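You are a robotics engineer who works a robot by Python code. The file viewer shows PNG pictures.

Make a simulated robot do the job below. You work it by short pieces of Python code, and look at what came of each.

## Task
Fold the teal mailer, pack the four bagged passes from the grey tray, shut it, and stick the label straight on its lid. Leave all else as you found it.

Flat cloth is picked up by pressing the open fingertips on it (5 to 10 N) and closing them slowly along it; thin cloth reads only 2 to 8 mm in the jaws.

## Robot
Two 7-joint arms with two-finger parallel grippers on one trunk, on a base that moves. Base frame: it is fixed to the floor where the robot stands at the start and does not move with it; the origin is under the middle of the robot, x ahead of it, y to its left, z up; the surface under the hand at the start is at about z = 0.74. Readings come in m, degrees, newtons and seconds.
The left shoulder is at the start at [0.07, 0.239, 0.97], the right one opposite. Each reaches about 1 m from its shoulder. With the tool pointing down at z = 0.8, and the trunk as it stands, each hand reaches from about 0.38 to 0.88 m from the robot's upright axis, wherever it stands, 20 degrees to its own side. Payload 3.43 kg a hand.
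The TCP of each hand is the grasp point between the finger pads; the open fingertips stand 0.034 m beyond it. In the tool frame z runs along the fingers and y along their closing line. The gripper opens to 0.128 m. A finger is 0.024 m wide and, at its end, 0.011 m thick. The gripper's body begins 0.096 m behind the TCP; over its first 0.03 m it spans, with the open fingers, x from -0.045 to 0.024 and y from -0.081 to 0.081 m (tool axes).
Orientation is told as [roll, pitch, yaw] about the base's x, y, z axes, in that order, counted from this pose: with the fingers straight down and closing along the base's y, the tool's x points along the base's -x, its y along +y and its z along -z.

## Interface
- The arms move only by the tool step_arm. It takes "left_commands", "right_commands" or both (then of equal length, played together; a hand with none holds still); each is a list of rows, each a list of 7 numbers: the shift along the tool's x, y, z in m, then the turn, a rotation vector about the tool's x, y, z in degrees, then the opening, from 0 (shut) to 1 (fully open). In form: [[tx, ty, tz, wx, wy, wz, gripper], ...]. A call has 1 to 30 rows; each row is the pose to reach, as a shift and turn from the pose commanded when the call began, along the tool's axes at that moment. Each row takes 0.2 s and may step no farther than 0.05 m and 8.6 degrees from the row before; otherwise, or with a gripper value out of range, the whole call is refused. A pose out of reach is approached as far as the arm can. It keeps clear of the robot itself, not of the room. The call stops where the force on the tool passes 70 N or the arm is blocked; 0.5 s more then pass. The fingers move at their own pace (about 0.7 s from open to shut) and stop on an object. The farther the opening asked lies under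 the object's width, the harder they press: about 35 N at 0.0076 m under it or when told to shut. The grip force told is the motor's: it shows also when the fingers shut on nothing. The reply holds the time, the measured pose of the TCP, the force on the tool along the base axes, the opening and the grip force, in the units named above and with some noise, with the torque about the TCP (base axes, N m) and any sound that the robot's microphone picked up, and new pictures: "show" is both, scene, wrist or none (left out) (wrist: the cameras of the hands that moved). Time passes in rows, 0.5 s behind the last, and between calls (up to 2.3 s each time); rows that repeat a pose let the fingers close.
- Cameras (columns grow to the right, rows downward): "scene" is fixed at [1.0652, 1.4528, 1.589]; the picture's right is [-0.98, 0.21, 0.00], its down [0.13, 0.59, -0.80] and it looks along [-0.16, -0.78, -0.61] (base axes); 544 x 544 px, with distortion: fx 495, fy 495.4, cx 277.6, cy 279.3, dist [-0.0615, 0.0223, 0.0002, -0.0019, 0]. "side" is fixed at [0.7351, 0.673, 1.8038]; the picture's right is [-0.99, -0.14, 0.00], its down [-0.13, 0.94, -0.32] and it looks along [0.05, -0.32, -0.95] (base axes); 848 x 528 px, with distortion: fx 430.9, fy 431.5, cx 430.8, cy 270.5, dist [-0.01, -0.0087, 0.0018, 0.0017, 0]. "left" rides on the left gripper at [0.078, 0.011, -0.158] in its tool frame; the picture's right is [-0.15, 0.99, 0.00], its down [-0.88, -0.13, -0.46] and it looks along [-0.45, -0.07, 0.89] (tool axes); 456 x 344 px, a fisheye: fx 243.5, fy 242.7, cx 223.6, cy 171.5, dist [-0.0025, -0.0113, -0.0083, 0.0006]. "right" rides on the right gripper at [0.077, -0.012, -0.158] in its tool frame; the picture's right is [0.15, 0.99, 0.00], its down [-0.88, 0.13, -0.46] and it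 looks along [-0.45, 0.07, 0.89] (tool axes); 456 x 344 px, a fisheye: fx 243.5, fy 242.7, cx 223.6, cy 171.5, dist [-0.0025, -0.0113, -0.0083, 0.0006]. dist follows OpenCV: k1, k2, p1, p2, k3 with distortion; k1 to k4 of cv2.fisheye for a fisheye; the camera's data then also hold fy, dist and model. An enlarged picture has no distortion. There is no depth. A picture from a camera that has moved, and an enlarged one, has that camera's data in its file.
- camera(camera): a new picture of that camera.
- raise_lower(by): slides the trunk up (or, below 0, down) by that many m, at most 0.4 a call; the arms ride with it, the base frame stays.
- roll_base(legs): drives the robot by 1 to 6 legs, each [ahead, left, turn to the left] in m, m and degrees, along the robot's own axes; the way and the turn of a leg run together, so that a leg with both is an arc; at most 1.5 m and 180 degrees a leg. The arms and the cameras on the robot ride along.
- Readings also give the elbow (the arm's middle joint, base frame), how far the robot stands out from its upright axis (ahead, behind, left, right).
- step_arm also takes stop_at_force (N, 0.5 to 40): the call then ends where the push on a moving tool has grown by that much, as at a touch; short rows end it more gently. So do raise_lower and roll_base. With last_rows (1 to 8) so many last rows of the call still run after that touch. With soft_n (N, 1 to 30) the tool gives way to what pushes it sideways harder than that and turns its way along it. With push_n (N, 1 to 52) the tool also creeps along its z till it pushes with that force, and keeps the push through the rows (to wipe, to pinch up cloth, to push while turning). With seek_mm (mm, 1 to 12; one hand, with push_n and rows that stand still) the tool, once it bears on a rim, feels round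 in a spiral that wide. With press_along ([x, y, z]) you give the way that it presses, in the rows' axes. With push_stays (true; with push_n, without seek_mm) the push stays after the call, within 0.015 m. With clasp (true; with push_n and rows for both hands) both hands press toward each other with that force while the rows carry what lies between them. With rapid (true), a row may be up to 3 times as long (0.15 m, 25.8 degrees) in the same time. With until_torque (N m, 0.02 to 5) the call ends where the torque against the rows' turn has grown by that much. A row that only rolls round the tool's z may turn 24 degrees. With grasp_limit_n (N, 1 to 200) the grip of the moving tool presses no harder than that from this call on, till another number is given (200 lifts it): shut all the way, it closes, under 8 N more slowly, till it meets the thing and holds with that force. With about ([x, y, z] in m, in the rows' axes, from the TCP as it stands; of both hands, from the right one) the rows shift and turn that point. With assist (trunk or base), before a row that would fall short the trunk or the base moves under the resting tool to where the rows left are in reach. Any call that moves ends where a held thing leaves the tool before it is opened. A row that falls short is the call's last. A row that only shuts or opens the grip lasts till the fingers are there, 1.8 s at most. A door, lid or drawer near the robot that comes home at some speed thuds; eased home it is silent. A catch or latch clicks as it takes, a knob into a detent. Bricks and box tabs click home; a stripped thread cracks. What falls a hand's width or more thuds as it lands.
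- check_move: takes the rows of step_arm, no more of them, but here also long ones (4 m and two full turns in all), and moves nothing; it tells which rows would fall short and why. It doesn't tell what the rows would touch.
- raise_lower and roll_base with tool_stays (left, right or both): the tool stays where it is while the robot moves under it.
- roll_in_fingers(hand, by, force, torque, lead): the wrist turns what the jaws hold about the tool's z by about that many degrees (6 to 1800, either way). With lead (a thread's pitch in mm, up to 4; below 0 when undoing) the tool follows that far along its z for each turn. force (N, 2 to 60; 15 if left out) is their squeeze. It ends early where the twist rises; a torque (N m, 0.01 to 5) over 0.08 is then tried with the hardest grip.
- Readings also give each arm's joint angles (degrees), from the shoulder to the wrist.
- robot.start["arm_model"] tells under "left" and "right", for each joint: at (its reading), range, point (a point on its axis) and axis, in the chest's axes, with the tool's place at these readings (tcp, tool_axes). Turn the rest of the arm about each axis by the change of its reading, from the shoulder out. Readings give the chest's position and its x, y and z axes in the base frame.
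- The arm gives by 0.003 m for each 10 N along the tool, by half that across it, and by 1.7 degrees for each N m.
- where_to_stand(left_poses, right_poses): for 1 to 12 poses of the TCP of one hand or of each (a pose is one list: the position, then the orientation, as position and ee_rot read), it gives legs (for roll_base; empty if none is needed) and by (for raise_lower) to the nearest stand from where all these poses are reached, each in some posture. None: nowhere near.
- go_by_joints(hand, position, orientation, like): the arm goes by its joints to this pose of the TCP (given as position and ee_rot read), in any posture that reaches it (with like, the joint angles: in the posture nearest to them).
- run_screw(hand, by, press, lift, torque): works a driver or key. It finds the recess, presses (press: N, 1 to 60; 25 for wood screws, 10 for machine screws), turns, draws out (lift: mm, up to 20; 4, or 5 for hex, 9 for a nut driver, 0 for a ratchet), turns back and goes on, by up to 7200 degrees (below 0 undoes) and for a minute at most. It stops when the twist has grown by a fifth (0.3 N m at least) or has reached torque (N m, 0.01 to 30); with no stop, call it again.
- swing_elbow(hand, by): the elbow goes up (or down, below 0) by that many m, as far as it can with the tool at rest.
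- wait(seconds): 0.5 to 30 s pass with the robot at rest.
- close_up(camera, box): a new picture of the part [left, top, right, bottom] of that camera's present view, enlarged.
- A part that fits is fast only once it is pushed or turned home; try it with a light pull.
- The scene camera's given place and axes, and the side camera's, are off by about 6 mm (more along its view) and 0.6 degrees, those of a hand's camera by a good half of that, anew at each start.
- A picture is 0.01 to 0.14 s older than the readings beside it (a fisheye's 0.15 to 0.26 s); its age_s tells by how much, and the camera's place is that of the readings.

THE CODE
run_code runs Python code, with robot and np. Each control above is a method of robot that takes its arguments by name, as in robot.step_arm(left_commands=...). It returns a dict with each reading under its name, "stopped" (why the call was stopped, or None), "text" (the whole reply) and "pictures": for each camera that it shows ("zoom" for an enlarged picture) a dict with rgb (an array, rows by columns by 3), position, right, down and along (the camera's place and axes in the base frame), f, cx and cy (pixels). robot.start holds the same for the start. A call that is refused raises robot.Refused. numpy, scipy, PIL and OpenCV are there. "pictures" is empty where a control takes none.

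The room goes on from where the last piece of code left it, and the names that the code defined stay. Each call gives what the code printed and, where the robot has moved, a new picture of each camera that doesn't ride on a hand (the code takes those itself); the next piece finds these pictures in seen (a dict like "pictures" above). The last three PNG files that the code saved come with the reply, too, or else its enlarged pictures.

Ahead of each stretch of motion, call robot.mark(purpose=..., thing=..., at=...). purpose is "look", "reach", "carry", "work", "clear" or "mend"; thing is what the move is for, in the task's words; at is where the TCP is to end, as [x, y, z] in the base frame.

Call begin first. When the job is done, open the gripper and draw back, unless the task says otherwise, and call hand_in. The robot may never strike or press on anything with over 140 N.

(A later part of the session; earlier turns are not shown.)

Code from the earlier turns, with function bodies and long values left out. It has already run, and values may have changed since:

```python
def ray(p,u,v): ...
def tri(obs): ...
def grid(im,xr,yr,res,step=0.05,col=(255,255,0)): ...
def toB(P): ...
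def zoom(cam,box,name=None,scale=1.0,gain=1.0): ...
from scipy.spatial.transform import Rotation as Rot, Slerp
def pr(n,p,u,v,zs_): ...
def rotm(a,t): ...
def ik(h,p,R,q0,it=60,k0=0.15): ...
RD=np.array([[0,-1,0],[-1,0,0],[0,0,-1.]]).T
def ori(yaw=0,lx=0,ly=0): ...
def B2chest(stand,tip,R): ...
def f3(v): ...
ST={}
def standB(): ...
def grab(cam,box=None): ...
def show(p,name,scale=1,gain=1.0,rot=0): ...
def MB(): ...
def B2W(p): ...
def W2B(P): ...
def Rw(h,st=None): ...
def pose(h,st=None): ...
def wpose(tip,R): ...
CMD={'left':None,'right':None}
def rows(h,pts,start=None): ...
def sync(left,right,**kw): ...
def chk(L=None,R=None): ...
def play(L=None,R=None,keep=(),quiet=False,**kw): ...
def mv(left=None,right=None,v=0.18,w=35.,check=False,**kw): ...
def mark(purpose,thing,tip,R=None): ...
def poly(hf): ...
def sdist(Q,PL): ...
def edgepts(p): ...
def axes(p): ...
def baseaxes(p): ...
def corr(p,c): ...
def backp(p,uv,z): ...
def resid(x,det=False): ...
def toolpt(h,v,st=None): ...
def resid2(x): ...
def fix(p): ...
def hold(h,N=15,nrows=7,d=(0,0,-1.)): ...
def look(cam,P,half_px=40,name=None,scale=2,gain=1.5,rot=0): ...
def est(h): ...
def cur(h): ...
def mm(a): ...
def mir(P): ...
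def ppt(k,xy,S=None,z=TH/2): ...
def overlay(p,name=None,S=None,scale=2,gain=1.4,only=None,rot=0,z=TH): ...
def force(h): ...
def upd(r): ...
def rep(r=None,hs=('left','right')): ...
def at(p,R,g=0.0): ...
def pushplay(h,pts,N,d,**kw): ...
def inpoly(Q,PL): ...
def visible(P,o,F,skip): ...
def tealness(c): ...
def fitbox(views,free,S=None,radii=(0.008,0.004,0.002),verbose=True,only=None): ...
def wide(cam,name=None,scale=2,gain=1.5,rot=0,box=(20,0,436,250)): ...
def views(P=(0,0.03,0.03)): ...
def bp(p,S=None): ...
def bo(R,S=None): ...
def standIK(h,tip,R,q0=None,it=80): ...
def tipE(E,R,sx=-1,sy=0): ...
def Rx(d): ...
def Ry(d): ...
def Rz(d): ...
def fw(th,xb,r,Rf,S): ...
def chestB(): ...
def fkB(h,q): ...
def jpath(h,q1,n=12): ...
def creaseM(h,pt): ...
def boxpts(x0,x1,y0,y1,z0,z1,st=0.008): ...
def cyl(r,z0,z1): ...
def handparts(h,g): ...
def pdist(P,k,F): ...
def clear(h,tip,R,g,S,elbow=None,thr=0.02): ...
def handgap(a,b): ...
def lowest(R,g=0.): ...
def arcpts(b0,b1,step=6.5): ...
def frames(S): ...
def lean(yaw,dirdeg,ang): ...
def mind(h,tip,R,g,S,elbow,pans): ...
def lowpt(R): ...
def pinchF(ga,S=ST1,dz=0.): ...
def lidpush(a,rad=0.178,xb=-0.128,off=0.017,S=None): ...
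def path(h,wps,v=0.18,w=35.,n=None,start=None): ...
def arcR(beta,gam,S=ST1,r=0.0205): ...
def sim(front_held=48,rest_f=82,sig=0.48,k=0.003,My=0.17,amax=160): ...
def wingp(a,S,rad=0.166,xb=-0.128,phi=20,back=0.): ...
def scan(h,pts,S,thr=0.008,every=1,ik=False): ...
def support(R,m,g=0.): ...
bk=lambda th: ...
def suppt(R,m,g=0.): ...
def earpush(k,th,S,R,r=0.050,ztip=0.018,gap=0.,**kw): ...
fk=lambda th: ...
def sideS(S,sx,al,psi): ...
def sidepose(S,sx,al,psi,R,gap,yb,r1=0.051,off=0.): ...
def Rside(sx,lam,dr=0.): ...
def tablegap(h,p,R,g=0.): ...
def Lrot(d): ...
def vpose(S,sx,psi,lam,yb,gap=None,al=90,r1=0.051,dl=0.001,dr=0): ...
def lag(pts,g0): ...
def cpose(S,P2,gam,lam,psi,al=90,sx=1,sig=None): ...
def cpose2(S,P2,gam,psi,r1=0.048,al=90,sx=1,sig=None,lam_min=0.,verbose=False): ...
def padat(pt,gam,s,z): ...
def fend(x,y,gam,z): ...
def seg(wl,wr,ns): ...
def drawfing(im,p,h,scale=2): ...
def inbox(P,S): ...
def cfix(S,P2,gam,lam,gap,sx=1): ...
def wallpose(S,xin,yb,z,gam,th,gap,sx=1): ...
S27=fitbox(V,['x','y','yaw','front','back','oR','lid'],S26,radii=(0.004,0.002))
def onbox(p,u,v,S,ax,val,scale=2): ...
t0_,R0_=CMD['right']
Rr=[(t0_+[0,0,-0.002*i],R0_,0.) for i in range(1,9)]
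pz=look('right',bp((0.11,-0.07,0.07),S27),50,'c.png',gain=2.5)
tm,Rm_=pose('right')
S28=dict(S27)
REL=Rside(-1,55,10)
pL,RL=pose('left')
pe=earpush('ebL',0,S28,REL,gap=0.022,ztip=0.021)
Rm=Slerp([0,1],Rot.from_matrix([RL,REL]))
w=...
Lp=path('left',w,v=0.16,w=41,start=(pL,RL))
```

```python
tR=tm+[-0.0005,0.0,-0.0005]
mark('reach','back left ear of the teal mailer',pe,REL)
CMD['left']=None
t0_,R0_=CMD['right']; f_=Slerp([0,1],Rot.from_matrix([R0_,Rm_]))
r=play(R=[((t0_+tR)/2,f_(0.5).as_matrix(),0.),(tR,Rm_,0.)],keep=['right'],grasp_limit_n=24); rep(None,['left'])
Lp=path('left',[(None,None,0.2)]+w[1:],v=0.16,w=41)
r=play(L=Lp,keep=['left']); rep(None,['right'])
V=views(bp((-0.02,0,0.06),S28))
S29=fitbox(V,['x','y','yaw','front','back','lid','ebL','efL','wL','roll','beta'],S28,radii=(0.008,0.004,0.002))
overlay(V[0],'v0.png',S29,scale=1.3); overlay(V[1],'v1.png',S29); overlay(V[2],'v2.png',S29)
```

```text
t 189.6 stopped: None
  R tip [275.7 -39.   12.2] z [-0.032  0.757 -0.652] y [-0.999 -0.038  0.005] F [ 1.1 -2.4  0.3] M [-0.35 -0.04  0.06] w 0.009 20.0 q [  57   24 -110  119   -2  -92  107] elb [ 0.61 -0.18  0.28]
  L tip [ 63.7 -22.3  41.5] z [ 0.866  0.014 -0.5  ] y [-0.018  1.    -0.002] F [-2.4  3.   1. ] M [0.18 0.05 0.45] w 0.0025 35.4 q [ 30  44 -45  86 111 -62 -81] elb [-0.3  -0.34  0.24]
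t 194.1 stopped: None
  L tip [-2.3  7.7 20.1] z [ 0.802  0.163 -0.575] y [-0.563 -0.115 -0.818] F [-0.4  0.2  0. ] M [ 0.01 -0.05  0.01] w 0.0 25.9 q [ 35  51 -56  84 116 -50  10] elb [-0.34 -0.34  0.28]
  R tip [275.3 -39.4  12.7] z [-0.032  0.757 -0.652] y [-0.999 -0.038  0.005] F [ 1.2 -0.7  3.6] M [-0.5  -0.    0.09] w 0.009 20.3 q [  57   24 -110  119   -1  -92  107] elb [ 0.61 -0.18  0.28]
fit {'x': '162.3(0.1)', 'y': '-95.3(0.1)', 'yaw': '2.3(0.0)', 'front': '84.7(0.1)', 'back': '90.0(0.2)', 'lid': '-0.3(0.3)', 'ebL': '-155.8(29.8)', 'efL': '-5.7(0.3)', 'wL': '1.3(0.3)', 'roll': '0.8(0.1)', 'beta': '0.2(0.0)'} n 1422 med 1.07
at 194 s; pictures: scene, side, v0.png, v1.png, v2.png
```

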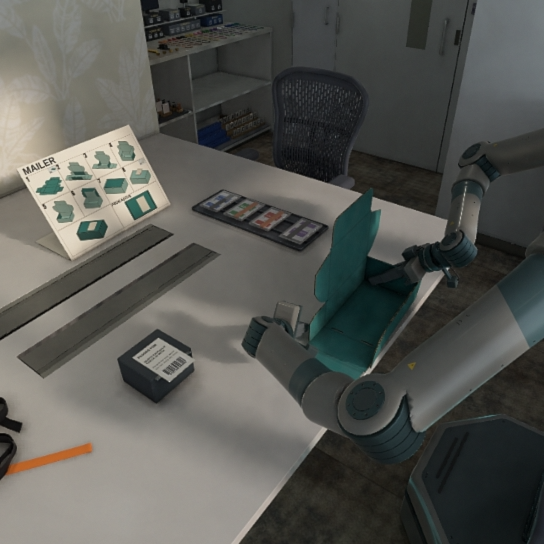

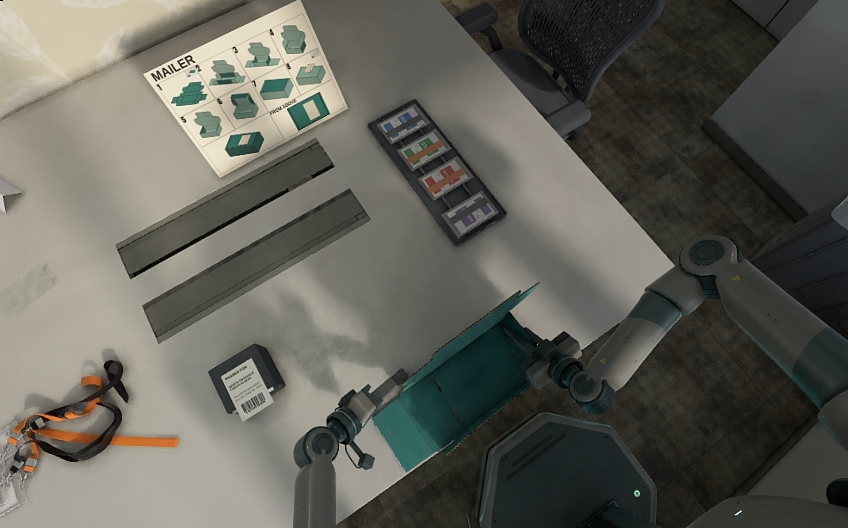

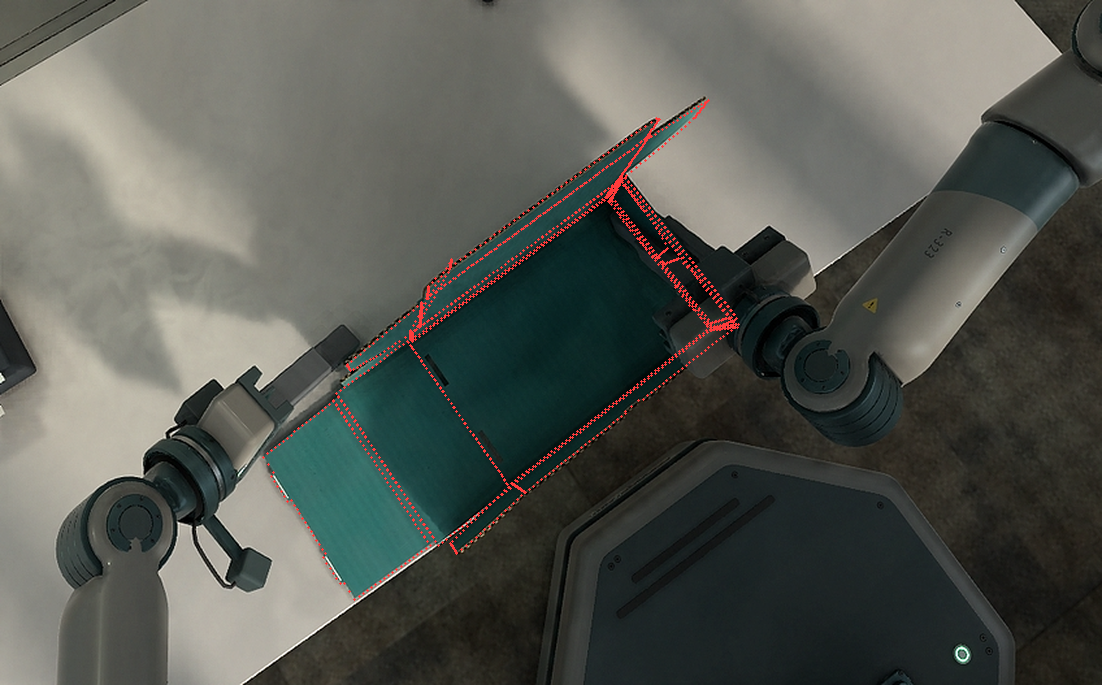

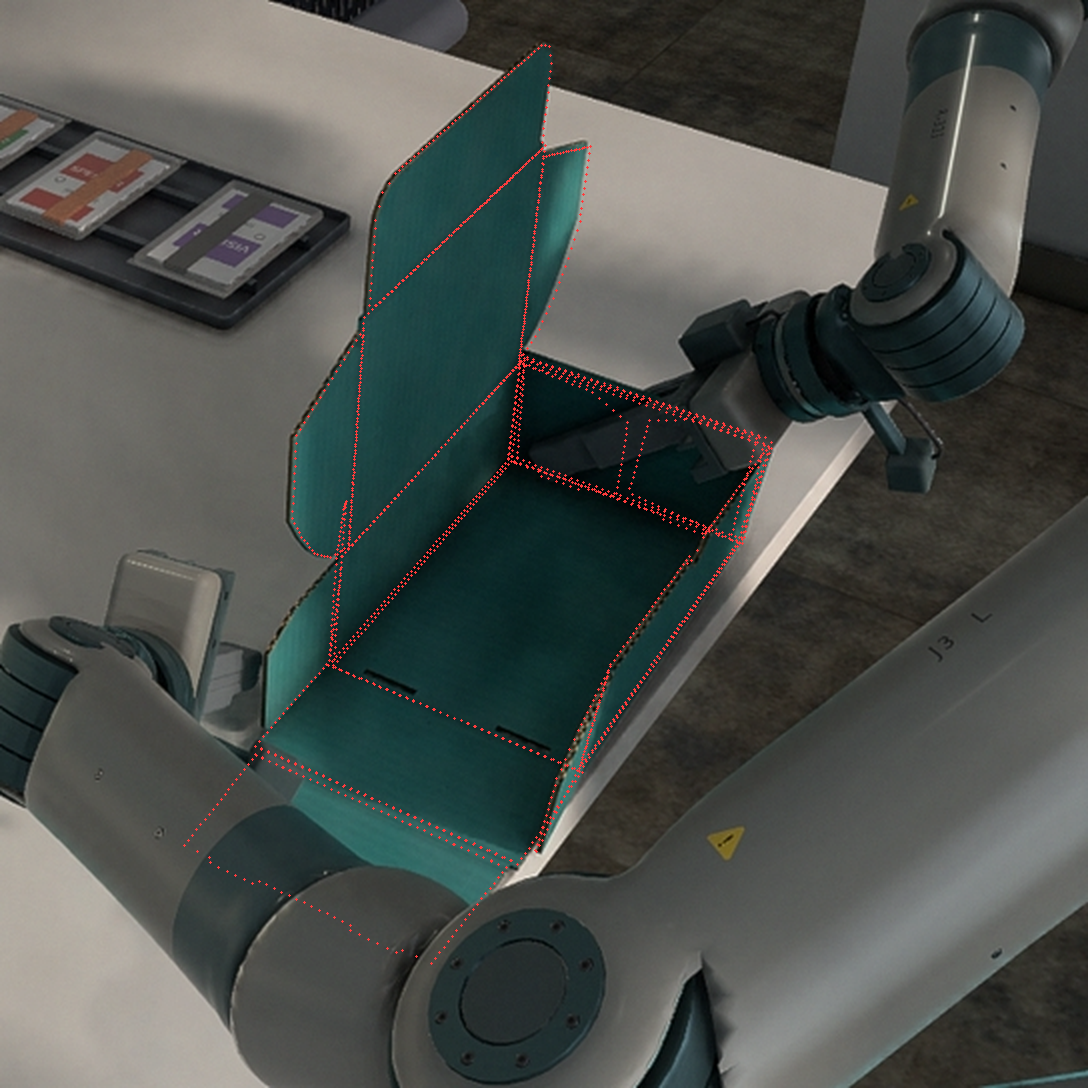

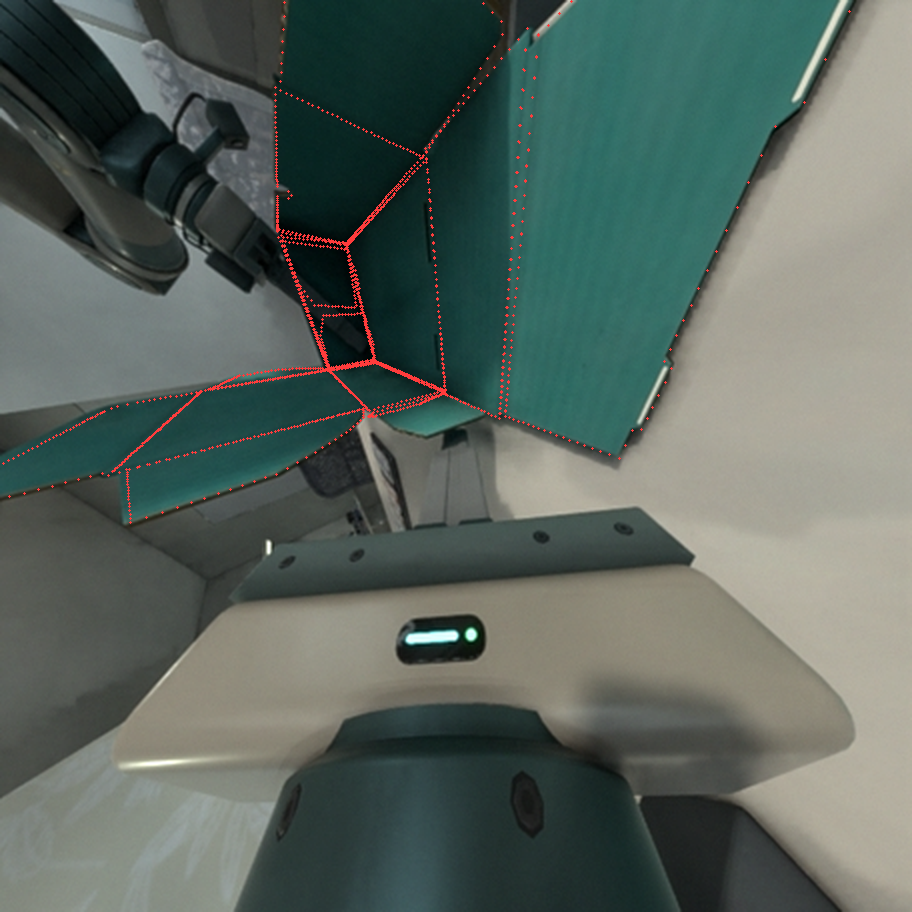

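```python
S29.update(ebL=0,roll=0,beta=0,wL=0); A0=frames(S29)['base'][0]; B0=bp((0,0,0),S29)
wp=[]
for th in (8,30,50,70,105,120,135,152,168):
    R=Rside(-1,55,np.interp(th,[0,90,168],[10,10,16])); wp.append((earpush('ebL',th,S29,R,ztip=0.022,r=0.052),R,0.))
mark('work','back left ear of the teal mailer',*wp[-1][:2])
Lp=path('left',wp,v=0.075); r=play(L=Lp,keep=['left'])
S=dict(S29); S['ebL']=85
RF=Rside(-1,55,0); pf=earpush('efL',-5,S,RF,gap=0.014,ztip=0.022,r=0.052)
if np.linalg.norm(force('left'))<8:
    Lq=path('left',[(bp((-0.088,0.030,0.023),S29),Rside(-1,55,12),0.,0.09),(bp((-0.128,0.016,0.025),S29),Rside(-1,55,8),0.,0.09),(bp((-0.213,-0.058,0.025),S29),RF,0.),(bp((-0.211,-0.106,0.023),S29),RF,0.),(pf,RF,0.)],v=0.16)
    scan('left',Lq,S,thr=0.008)
    mark('reach','front left ear of the teal mailer',pf,RF); r=play(L=Lq,keep=['left'])
    if np.linalg.norm(force('left'))<3:
        wp=[(earpush('efL',th,S29,RF,ztip=0.022,r=0.052,front=87),RF,0.) for th in (10,30,50,70,105,120,135,150,164)]
        mark('work','front left ear of the teal mailer',wp[-1][0],RF); r=play(L=path('left',wp,v=0.075),keep=['left']); rep(None,['right'])
V=views(bp((-0.02,0,0.06),S29)); S.update(efL=162,ebL=82)
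S30=fitbox(V,['x','y','yaw','front','back','ebL','efL','roll'],S,radii=(0.012,0.008,0.004,0.002))
overlay(V[0],'v0.png',S30,scale=1.3); overlay(V[1],'v1.png',S30)
```

```text
t 197.3 stopped: None
  L tip [ 95.  -49.3  21.2] z [ 0.781  0.246 -0.574] y [-0.547 -0.172 -0.819] F [-0.8 -0.1 -0.6] M [-0.02  0.02  0.01] w 0.0 24.6 q [ 34  53 -66 104  95 -30  39] elb [-0.34 -0.35  0.28]
0 [ 82. -60.  23.] 0.0  ['finger-ebL -1']
1 [ 69. -70.  23.] 0.0  ['finger-ebL -1']
2 [ 53. -77.  24.] 0.0  ['finger-ebL -1']
3 [ 37. -83.  25.] 0.0  ['finger-ebL -1']
4 [  17. -101.   25.] 0.0  []
5 [  -6. -121.   25.] 0.0  []
6 [ -28. -142.   25.] 0.0  []
7 [ -48. -164.   25.] 0.0  []
8 [ -46. -194.   24.] 0.0  []
9 [ -29. -210.   23.] 0.0  []
10 [   1. -212.   22.] 0.0  ['finger-efL 7']
t 200.1 stopped: None
  L tip [  -0.7 -212.3   24.5] z [ 0.819  0.026 -0.574] y [-0.573 -0.018 -0.819] F [1.  0.1 0.6] M [-0.    0.03 -0.01] w 0.0 25.5 q [ 17  69 -58 112 118 -39   2] elb [-0.41 -0.45  0.34]
t 203.1 stopped: None
  L tip [  95.6 -148.2   22.8] z [ 0.82   0.022 -0.572] y [-0.572 -0.02  -0.82 ] F [-0.1  1.2 -0.1] M [-0.02 -0.01  0.03] w 0.0 24.4 q [ 29  56 -64 110 103 -39  22] elb [-0.36 -0.38  0.28]
  R tip [274.8 -38.1  12.8] z [-0.036  0.754 -0.656] y [-0.999 -0.043  0.006] F [-1.2  0.3  2.6] M [-0.36 -0.13  0.04] w 0.009 19.6 q [  57   24 -110  119   -1  -92  107] elb [ 0.61 -0.18  0.28]
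fit {'x': '162.5(0.1)', 'y': '-94.6(0.1)', 'yaw': '2.2(0.0)', 'front': '84.7(0.1)', 'back': '89.9(0.0)', 'ebL': '89.0(0.9)', 'efL': '164.0(0.4)', 'roll': '0.1(0.0)'} n 1478 med 1.3
at 203 s; pictures: scene, side, v0.png, v1.png
```

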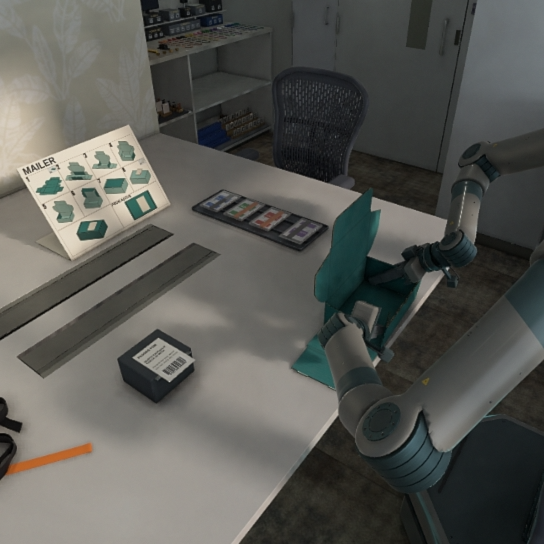

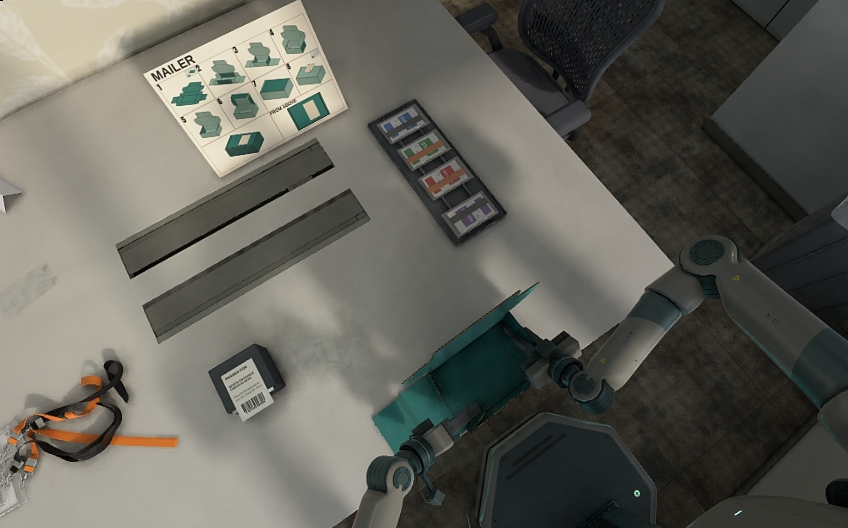

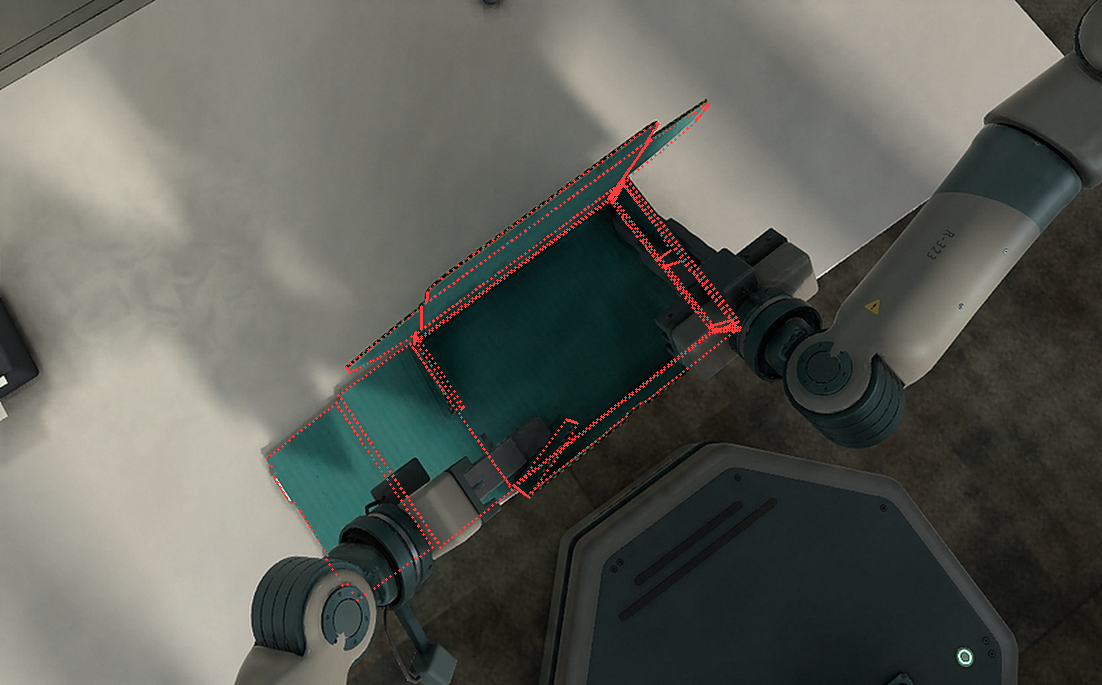

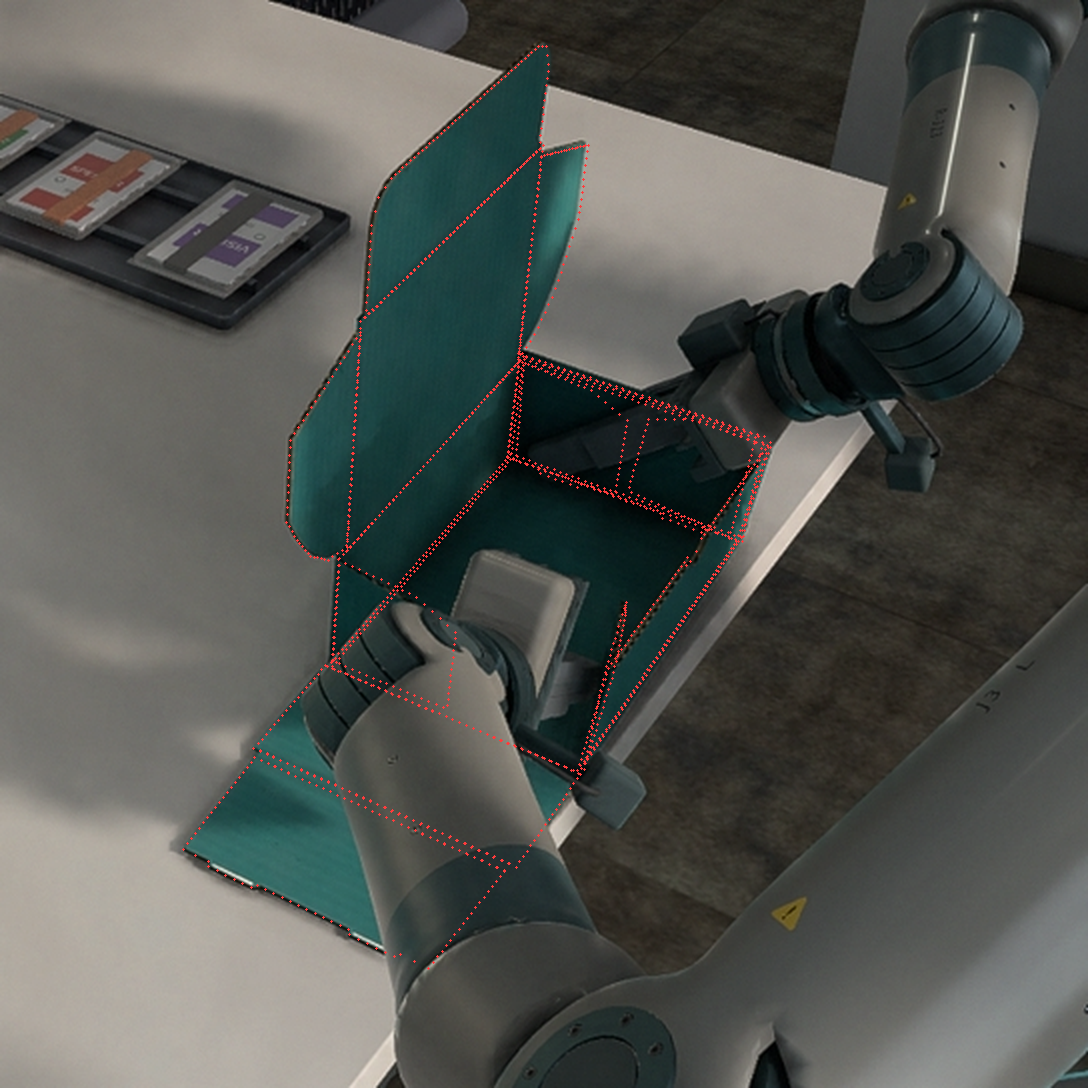

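```python
S31=dict(S30); S31.update(roll=0,beta=0,z=0,efL=86,ebL=88,oL=0,sL=0,iL=0); A0=frames(S31)['base'][0]; B0=bp((0,0,0),S31)
def rolled(S,ro):
    S=dict(S); S['roll']=0; S['z']=0; 
    S['roll']=ro; t=np.radians(ro); S['x']+=0.1195*(1-np.cos(t)); S['z']=0.1195*np.sin(t); return S
def Rfold(sx,lam,th): return A0@Ry(sx*lam)@Rx(th)@RD
print(Rfold(-1,0,52)[:,2],Rside(-1,62)[:,2],Rfold(-1,62,0)[:,2])
def fpose(S,sx,al,psi,lam,th,yb,gap=None,r1=0.050,dl=0.0005,off=0.,sig=None):
    K='R' if sx>0 else 'L'; Sx=dict(S); Sx['o'+K]=al; sg=min(psi*0.5,12+max(0,psi-120)*0.5) if sig is None else sig; Sx['s'+K]=sg; Sx['i'+K]=psi-sg
    R=Rfold(sx,lam,th); c=sx*R[:,1]; Ri,ti=frames(Sx)['i'+K]; n=-Ri[:,2]
    cs=np.array([c*t+R[:,0]*w for t in(0,0.011) for w in(-.012,.012)]); d=-(cs@n); wt=np.exp((d-d.max())/0.003); cm=(cs*wt[:,None]).sum(0)/wt.sum()
    P=Ri@np.array([sx*(0.2015+r1),0,0])+ti; Q=P-cm; Q=Q+n*(d.max()+off-(Q-P)@n)
    Q=Q+A0[:,1]*(yb-(Q-B0)@A0[:,1])
    if gap is None:
        x1=min(sx*((Q+R[:,0]*w-B0)@A0[:,0]) for w in(-.012,.012)); gap=(0.1194+dl-x1)/np.cos(np.radians(lam))
    return (Q-c*gap/2,R,gap/0.128),Sx
# (alpha,psi,lam,theta,y,gap,roll)
seqA=[(0,0,62,0,-0.008,0,7),(12,0,62,0,-0.008,0,6),(26,0,62,0,-0.006,0,3),(42,0,62,4,-0.002,0,0),(57,0,62,9,0.004,0,0),(71,0,62,15,0.012,0,0),(82,2,62,21,0.02,0.024,0),(90,6,62,26,0.027,0.046,0),(90,25,60,32,0.035,0.066,0),(90,45,56,38,0.042,None,0),(90,60,50,43,0.047,None,0)]
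seqB=[(90,75,42,47,0.050,None,0),(90,90,33,50,0.052,None,0),(90,105,24,52,0.053,None,0),(90,120,16,52,0.054,None,0),(90,135,8,52,0.055,None,0),(90,150,3,52,0.055,None,0),(90,163,0,52,0.055,None,0)]
q=None; WA=[]
for i,(al,psi,lam,th,yb,gap,ro) in enumerate(seqA+seqB):
    w_,Sx=fpose(rolled(S31,ro),-1,al,psi,lam,th,yb,gap,off=0.016 if i==0 else (0.007 if i==1 else 0)); WA.append(w_)
    q,e,er,el=standIK('left',*w_[:2],q); print((al,psi),inbox(w_[0],S31),round(w_[2]*128),q,e,el,clear('left',*w_,Sx,el,0.012),handgap(w_,(*pose('right'),0.07)))
```

```text
[-0.0308  0.7874 -0.6157] [ 0.8823  0.0345 -0.4695] [ 0.8823  0.0345 -0.4695]
(0, 0) [-254.    -8.    19.4] 0 [ 14.  56. -34.  82. 125. -70. -11.] 0.0 [-0.36 -0.43  0.27] ['finger-iL 2', 'finger-table 10'] 299
(12, 0) [-249.9   -8.    49.7] 0 [ 10.  55. -24.  87. 119. -73.  -4.] 0.0 [-0.36 -0.45  0.26] ['finger-iL 3'] 291
(26, 0) [-239.9   -6.    67.8] 0 [  9.  53. -19.  90. 116. -75.   1.] 0.0 [-0.35 -0.45  0.25] ['finger-iL 0'] 280
(42, 0) [-223.5   -2.    80.3] 0 [  5.  51. -14.  96. 113. -72.   5.] 0.0 [-0.35 -0.47  0.24] ['finger-iL 0'] 262
(57, 0) [-198.     4.   103.4] 0 [  2.  50. -10. 103. 108. -66.  13.] 0.0 [-0.34 -0.48  0.23] ['finger-iL 0'] 236
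(71, 0) [-170.3   12.   119.1] 0 [ -0.  48.  -9. 111. 101. -59.  20.] 0.0 [-0.33 -0.49  0.22] ['finger-iL 0'] 208
(82, 2) [-150.5   20.   116.6] 24 [ -2.  46.  -9. 115.  93. -52.  25.] 0.0 [-0.32 -0.5   0.21] ['finger-iL 0'] 184
(90, 6) [-133.9   27.   109.7] 46 [ -4.  44. -11. 117.  85. -47.  30.] 0.0 [-0.31 -0.51  0.19] ['finger-iL 0'] 164
(90, 25) [-122.    35.   100.6] 66 [ -5.  42. -13. 120.  72. -41.  37.] 0.0 [-0.3  -0.52  0.18] ['finger-iL 0'] 149
(90, 45) [-108.3   42.    97.1] 63 [ -6.  37. -14. 124.  54. -42.  47.] 0.0 [-0.27 -0.53  0.16] ['finger-ebL 3', 'finger-oL 1', 'finger-sL 10', 'finger-iL 0'] 137
(90, 60) [-104.    47.    89.4] 69 [ -7.  33. -15. 126.  39. -46.  52.] 0.0 [-0.24 -0.53  0.14] ['finger-ebL 3', 'finger-oL 1', 'finger-iL 0'] 131
(90, 75) [-100.7   50.    83.3] 67 [ -6.  29. -17. 129.  24. -51.  54.] 0.0 [-0.22 -0.53  0.13] ['finger-ebL 3', 'finger-oL 1', 'finger-iL 0'] 125
(90, 90) [-98.6  52.   77.5] 63 [ -5.  26. -21. 130.  12. -57.  54.] 0.0 [-0.2  -0.53  0.12] ['finger-ebL 3', 'finger-oL 1', 'finger-iL 0'] 117
(90, 105) [-97.9  53.   71.2] 57 [ -4.  25. -25. 131.   1. -62.  53.] 0.0 [-0.18 -0.52  0.11] ['finger-ebL 3', 'finger-oL 1', 'finger-iL 0'] 101
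(90, 120) [-98.8  54.   64.1] 49 [ -2.  24. -29. 130.  -5. -68.  51.] 0.0 [-0.18 -0.51  0.11] ['finger-ebL 3', 'finger-oL 1', 'finger-sL 9', 'finger-iL 0'] 90
(90, 135) [-100.8   55.    57.4] 41 [ -0.  23. -32. 129. -11. -73.  47.] 0.0 [-0.17 -0.49  0.11] ['finger-ebL 3', 'finger-oL 1', 'finger-sL 6', 'finger-iL 0'] 81
(90, 150) [-104.5   55.    50.3] 32 [  0.  21. -34. 128. -15. -75.  45.] 0.0 [-0.16 -0.49  0.1 ] ['finger-efL 11', 'finger-ebL 3', 'finger-oL 1', 'finger-sL 3', 'finger-iL 0'] 79
(90, 163) [-108.7   55.    44.3] 22 [ -0.  21. -34. 127. -17. -76.  43.] 0.0 [-0.15 -0.5   0.1 ] ['finger-efL 6', 'finger-ebL 2', 'finger-oL 1', 'finger-sL 1', 'finger-iL 0'] 80
at 203 s; pictures: none, as the robot has not moved
```

```python
tR0,RR0=CMD['right']; Pv=bp((0.1195,0,0),S31)
def Rtilt(ro):
    A=Rot.from_rotvec(A0[:,1]*np.radians(ro)).as_matrix(); return (Pv+A@(tR0-Pv)+[0,0,0.0015*min(1,ro/3)],A@RR0,0.)
R62=WA[0][1]; p0=WA[0][0]-[0,0,0.002]
Lq=path('left',[(bp((-0.110,-0.024,0.025),S31),RF,0.,0.09),(bp((-0.18,-0.016,0.029),S31),Rfold(-1,58,0),0.),(bp((-0.296,-0.008,0.028),S31),R62,0.)],v=0.17)
Lq2=path('left',[(bp((-0.300,-0.008,0.021),S31),R62,0.)],n=3,start=Lq[-1][:2])+path('left',[(p0,R62,0.)],n=3,start=(bp((-0.300,-0.008,0.021),S31),R62))
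Lp=Lq+Lq2; ro=[0]*len(Lq)+[2.4,4.8,7.2,7.2,7.2,7.2]
scan('left',Lp,lambda i:rolled(S31,ro[i]),thr=0.01)
Rp=[Rtilt(x) for x in ro]; r=chk(Lp,Rp)
if 'every row' in r['text']:
    mark('reach','left side flap of the teal mailer',p0,R62)
    r=play(Lp,Rp,keep=['left','right'])
    V=views(bp((-0.05,0,0.06),S31))
    S32=fitbox(V,['x','y','z','yaw','front','ebL','efL','roll','oL'],rolled(S31,7),radii=(0.012,0.008,0.004,0.002))
    overlay(V[0],'v0.png',S32,scale=1.3); overlay(V[2],'v2.png',S32)
```

```text
0 [  82. -139.   23.] 0.0  ['finger-efL -1']
1 [  67. -131.   24.] 0.0  ['finger-efL -1']
2 [  52. -123.   25.] 0.0  ['finger-efL -1']
3 [  22. -121.   27.] 0.0  []
4 [  -9. -118.   29.] 0.0  []
5 [ -40. -117.   29.] 0.0  []
6 [ -71. -116.   29.] 0.0  []
7 [-102. -115.   28.] 0.0  []
8 [-133. -114.   28.] 0.0  []
9 [-134. -114.   26.] 0.0  []
10 [-136. -114.   23.] 0.0  []
11 [-137. -114.   21.] 0.0  []
12 [-122. -114.   20.] 0.0  []
13 [-106. -113.   19.] 0.0  ['finger-table 9']
14 [ -91. -113.   17.] 0.0  ['finger-iL 3', 'finger-table 8']
check: every row is in reach
t 206.8 stopped: None
  L tip [ -91.4 -113.1   16.9] z [ 0.881  0.022 -0.473] y [-0.472 -0.018 -0.881] F [ 1.   0.3 -0.3] M [0.02 0.02 0.  ] w 0.0 25.5 q [ 22  62 -50  83 134 -64 -16] elb [-0.38 -0.42  0.31]
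  R tip [277.  -38.3  15.1] z [-0.108  0.76  -0.641] y [-0.991 -0.035  0.126] F [-0.3  0.5 -0.4] M [ 0.05 -0.11  0.01] w 0.009 20.0 q [  56   28 -109  120   -5  -86  111] elb [ 0.63 -0.2   0.27]
fit {'x': '162.5(0.2)', 'y': '-94.9(0.1)', 'z': '17.2(0.2)', 'yaw': '2.0(0.0)', 'front': '85.1(0.1)', 'ebL': '82.6(0.3)', 'efL': '82.6(0.3)', 'roll': '6.6(0.1)', 'oL': '-0.1(0.2)'} n 1428 med 1.06
at 207 s; pictures: scene, side, v0.png, v2.png
```

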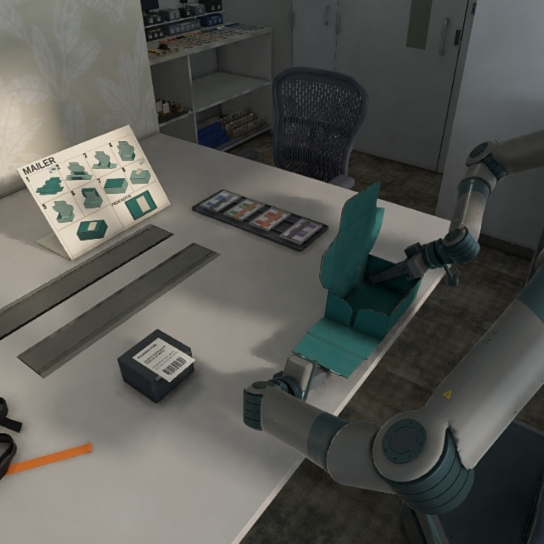

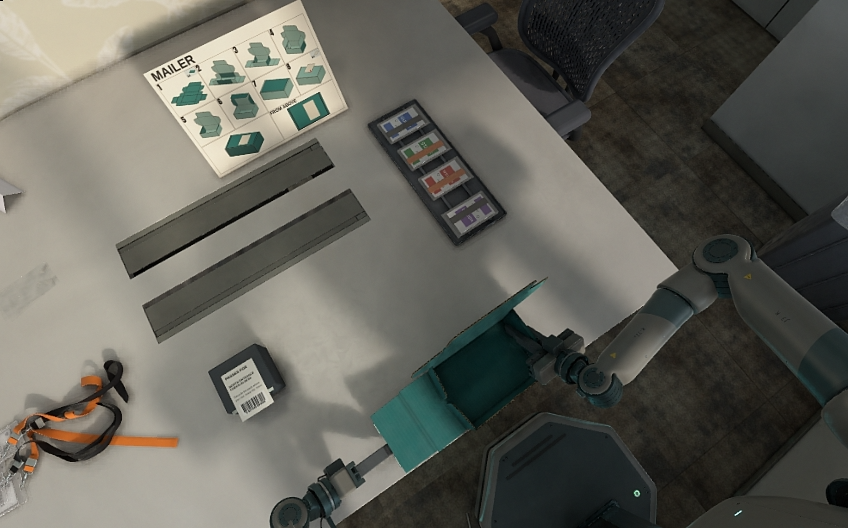

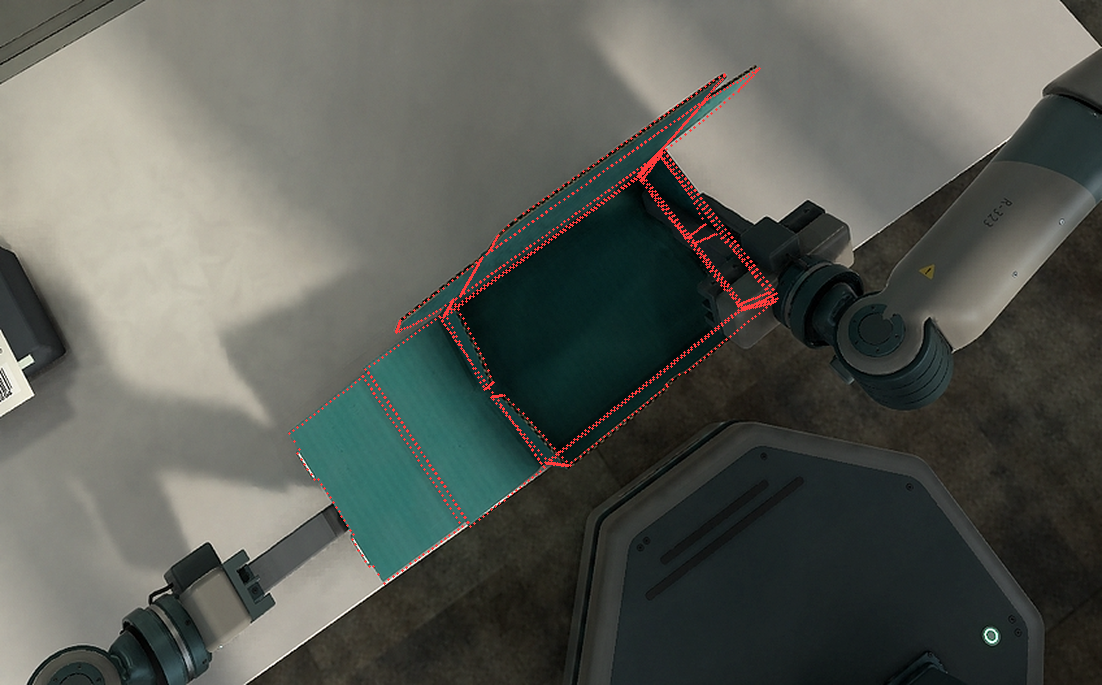

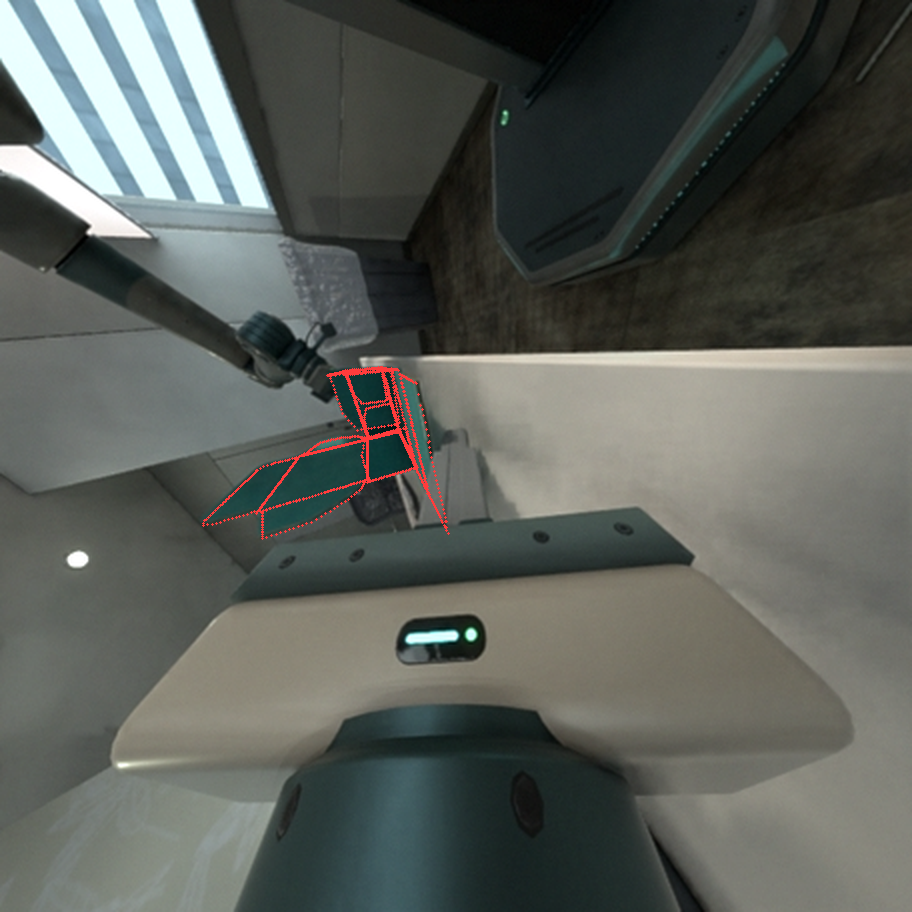

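```python
wl=WA[1:6]; wr=[Rtilt(x[6]) for x in seqA[1:6]]
Lp,Rp=seg(wl,wr,[2,2,2,2,2])
mark('work','left side flap of the teal mailer',*WA[10][:2])
r=play(Lp,Rp,keep=['left','right'])
el=W2B(ST['left_elbow'])
if np.linalg.norm(force('left'))<5 and el[1]>-0.47:
    Lp,_=seg(WA[6:11],[None]*5,[2,2,2,2,2]); Lp=lag(Lp,0.); print([round(x[2]*128) for x in Lp])
    r=play(L=Lp,keep=['left']); rep(None,['right'])
V=views(bp((-0.05,0,0.06),S31)); S=dict(S31); S.update(oL=89,sL=12,iL=48,ebL=90,efL=90)
S33=fitbox(V,['x','y','yaw','front','back','roll','oL','iL'],S,radii=(0.012,0.008,0.004,0.002))
overlay(V[0],'v0.png',S33,scale=1.3); overlay(V[2],'v2.png',S33); overlay(V[1],'v1.png',S33)
```

```text
t 209.2 stopped: None
  L tip [ -9.2 -89.6 119.1] z [ 0.848  0.275 -0.454] y [-0.468 -0.016 -0.884] F [-0.4 -0.2 -0.4] M [-0.03  0.04 -0.05] w 0.0 25.3 q [ 22  70 -51 111 127 -33   4] elb [-0.41 -0.44  0.35]
  R tip [276.9 -37.7  13.5] z [-0.032  0.756 -0.653] y [-0.999 -0.035  0.009] F [1.1 0.8 2.5] M [-0.35  0.13 -0.2 ] w 0.009 20.2 q [  57   24 -110  119   -1  -92  107] elb [ 0.61 -0.19  0.28]
[0, 12, 24, 35, 46, 56, 66, 66, 66, 66, 66]
t 211.8 stopped: None
  L tip [ 56.6 -52.3  90. ] z [ 0.546  0.694 -0.469] y [-0.639 -0.018 -0.769] F [-0.7 -1.4  2.2] M [ 0.03 -0.12 -0.05] w 0.0663 0.3 q [  3  49 -35 127  23 -34  80] elb [-0.33 -0.48  0.21]
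  R tip [276.2 -38.1  12.1] z [-0.023  0.751 -0.66 ] y [-1.    -0.029  0.001] F [2.  1.3 1.9] M [-0.58 -0.09 -0.27] w 0.009 20.1 q [  57   24 -110  118    0  -92  107] elb [ 0.6  -0.18  0.28]
fit {'x': '163.9(0.2)', 'y': '-92.8(0.1)', 'yaw': '1.6(0.0)', 'front': '85.1(0.1)', 'back': '88.8(0.0)', 'roll': '-0.1(0.1)', 'oL': '91.7(0.2)', 'iL': '42.2(0.4)'} n 1533 med 1.08
at 212 s; pictures: scene, side, v0.png, v2.png, v1.png
```

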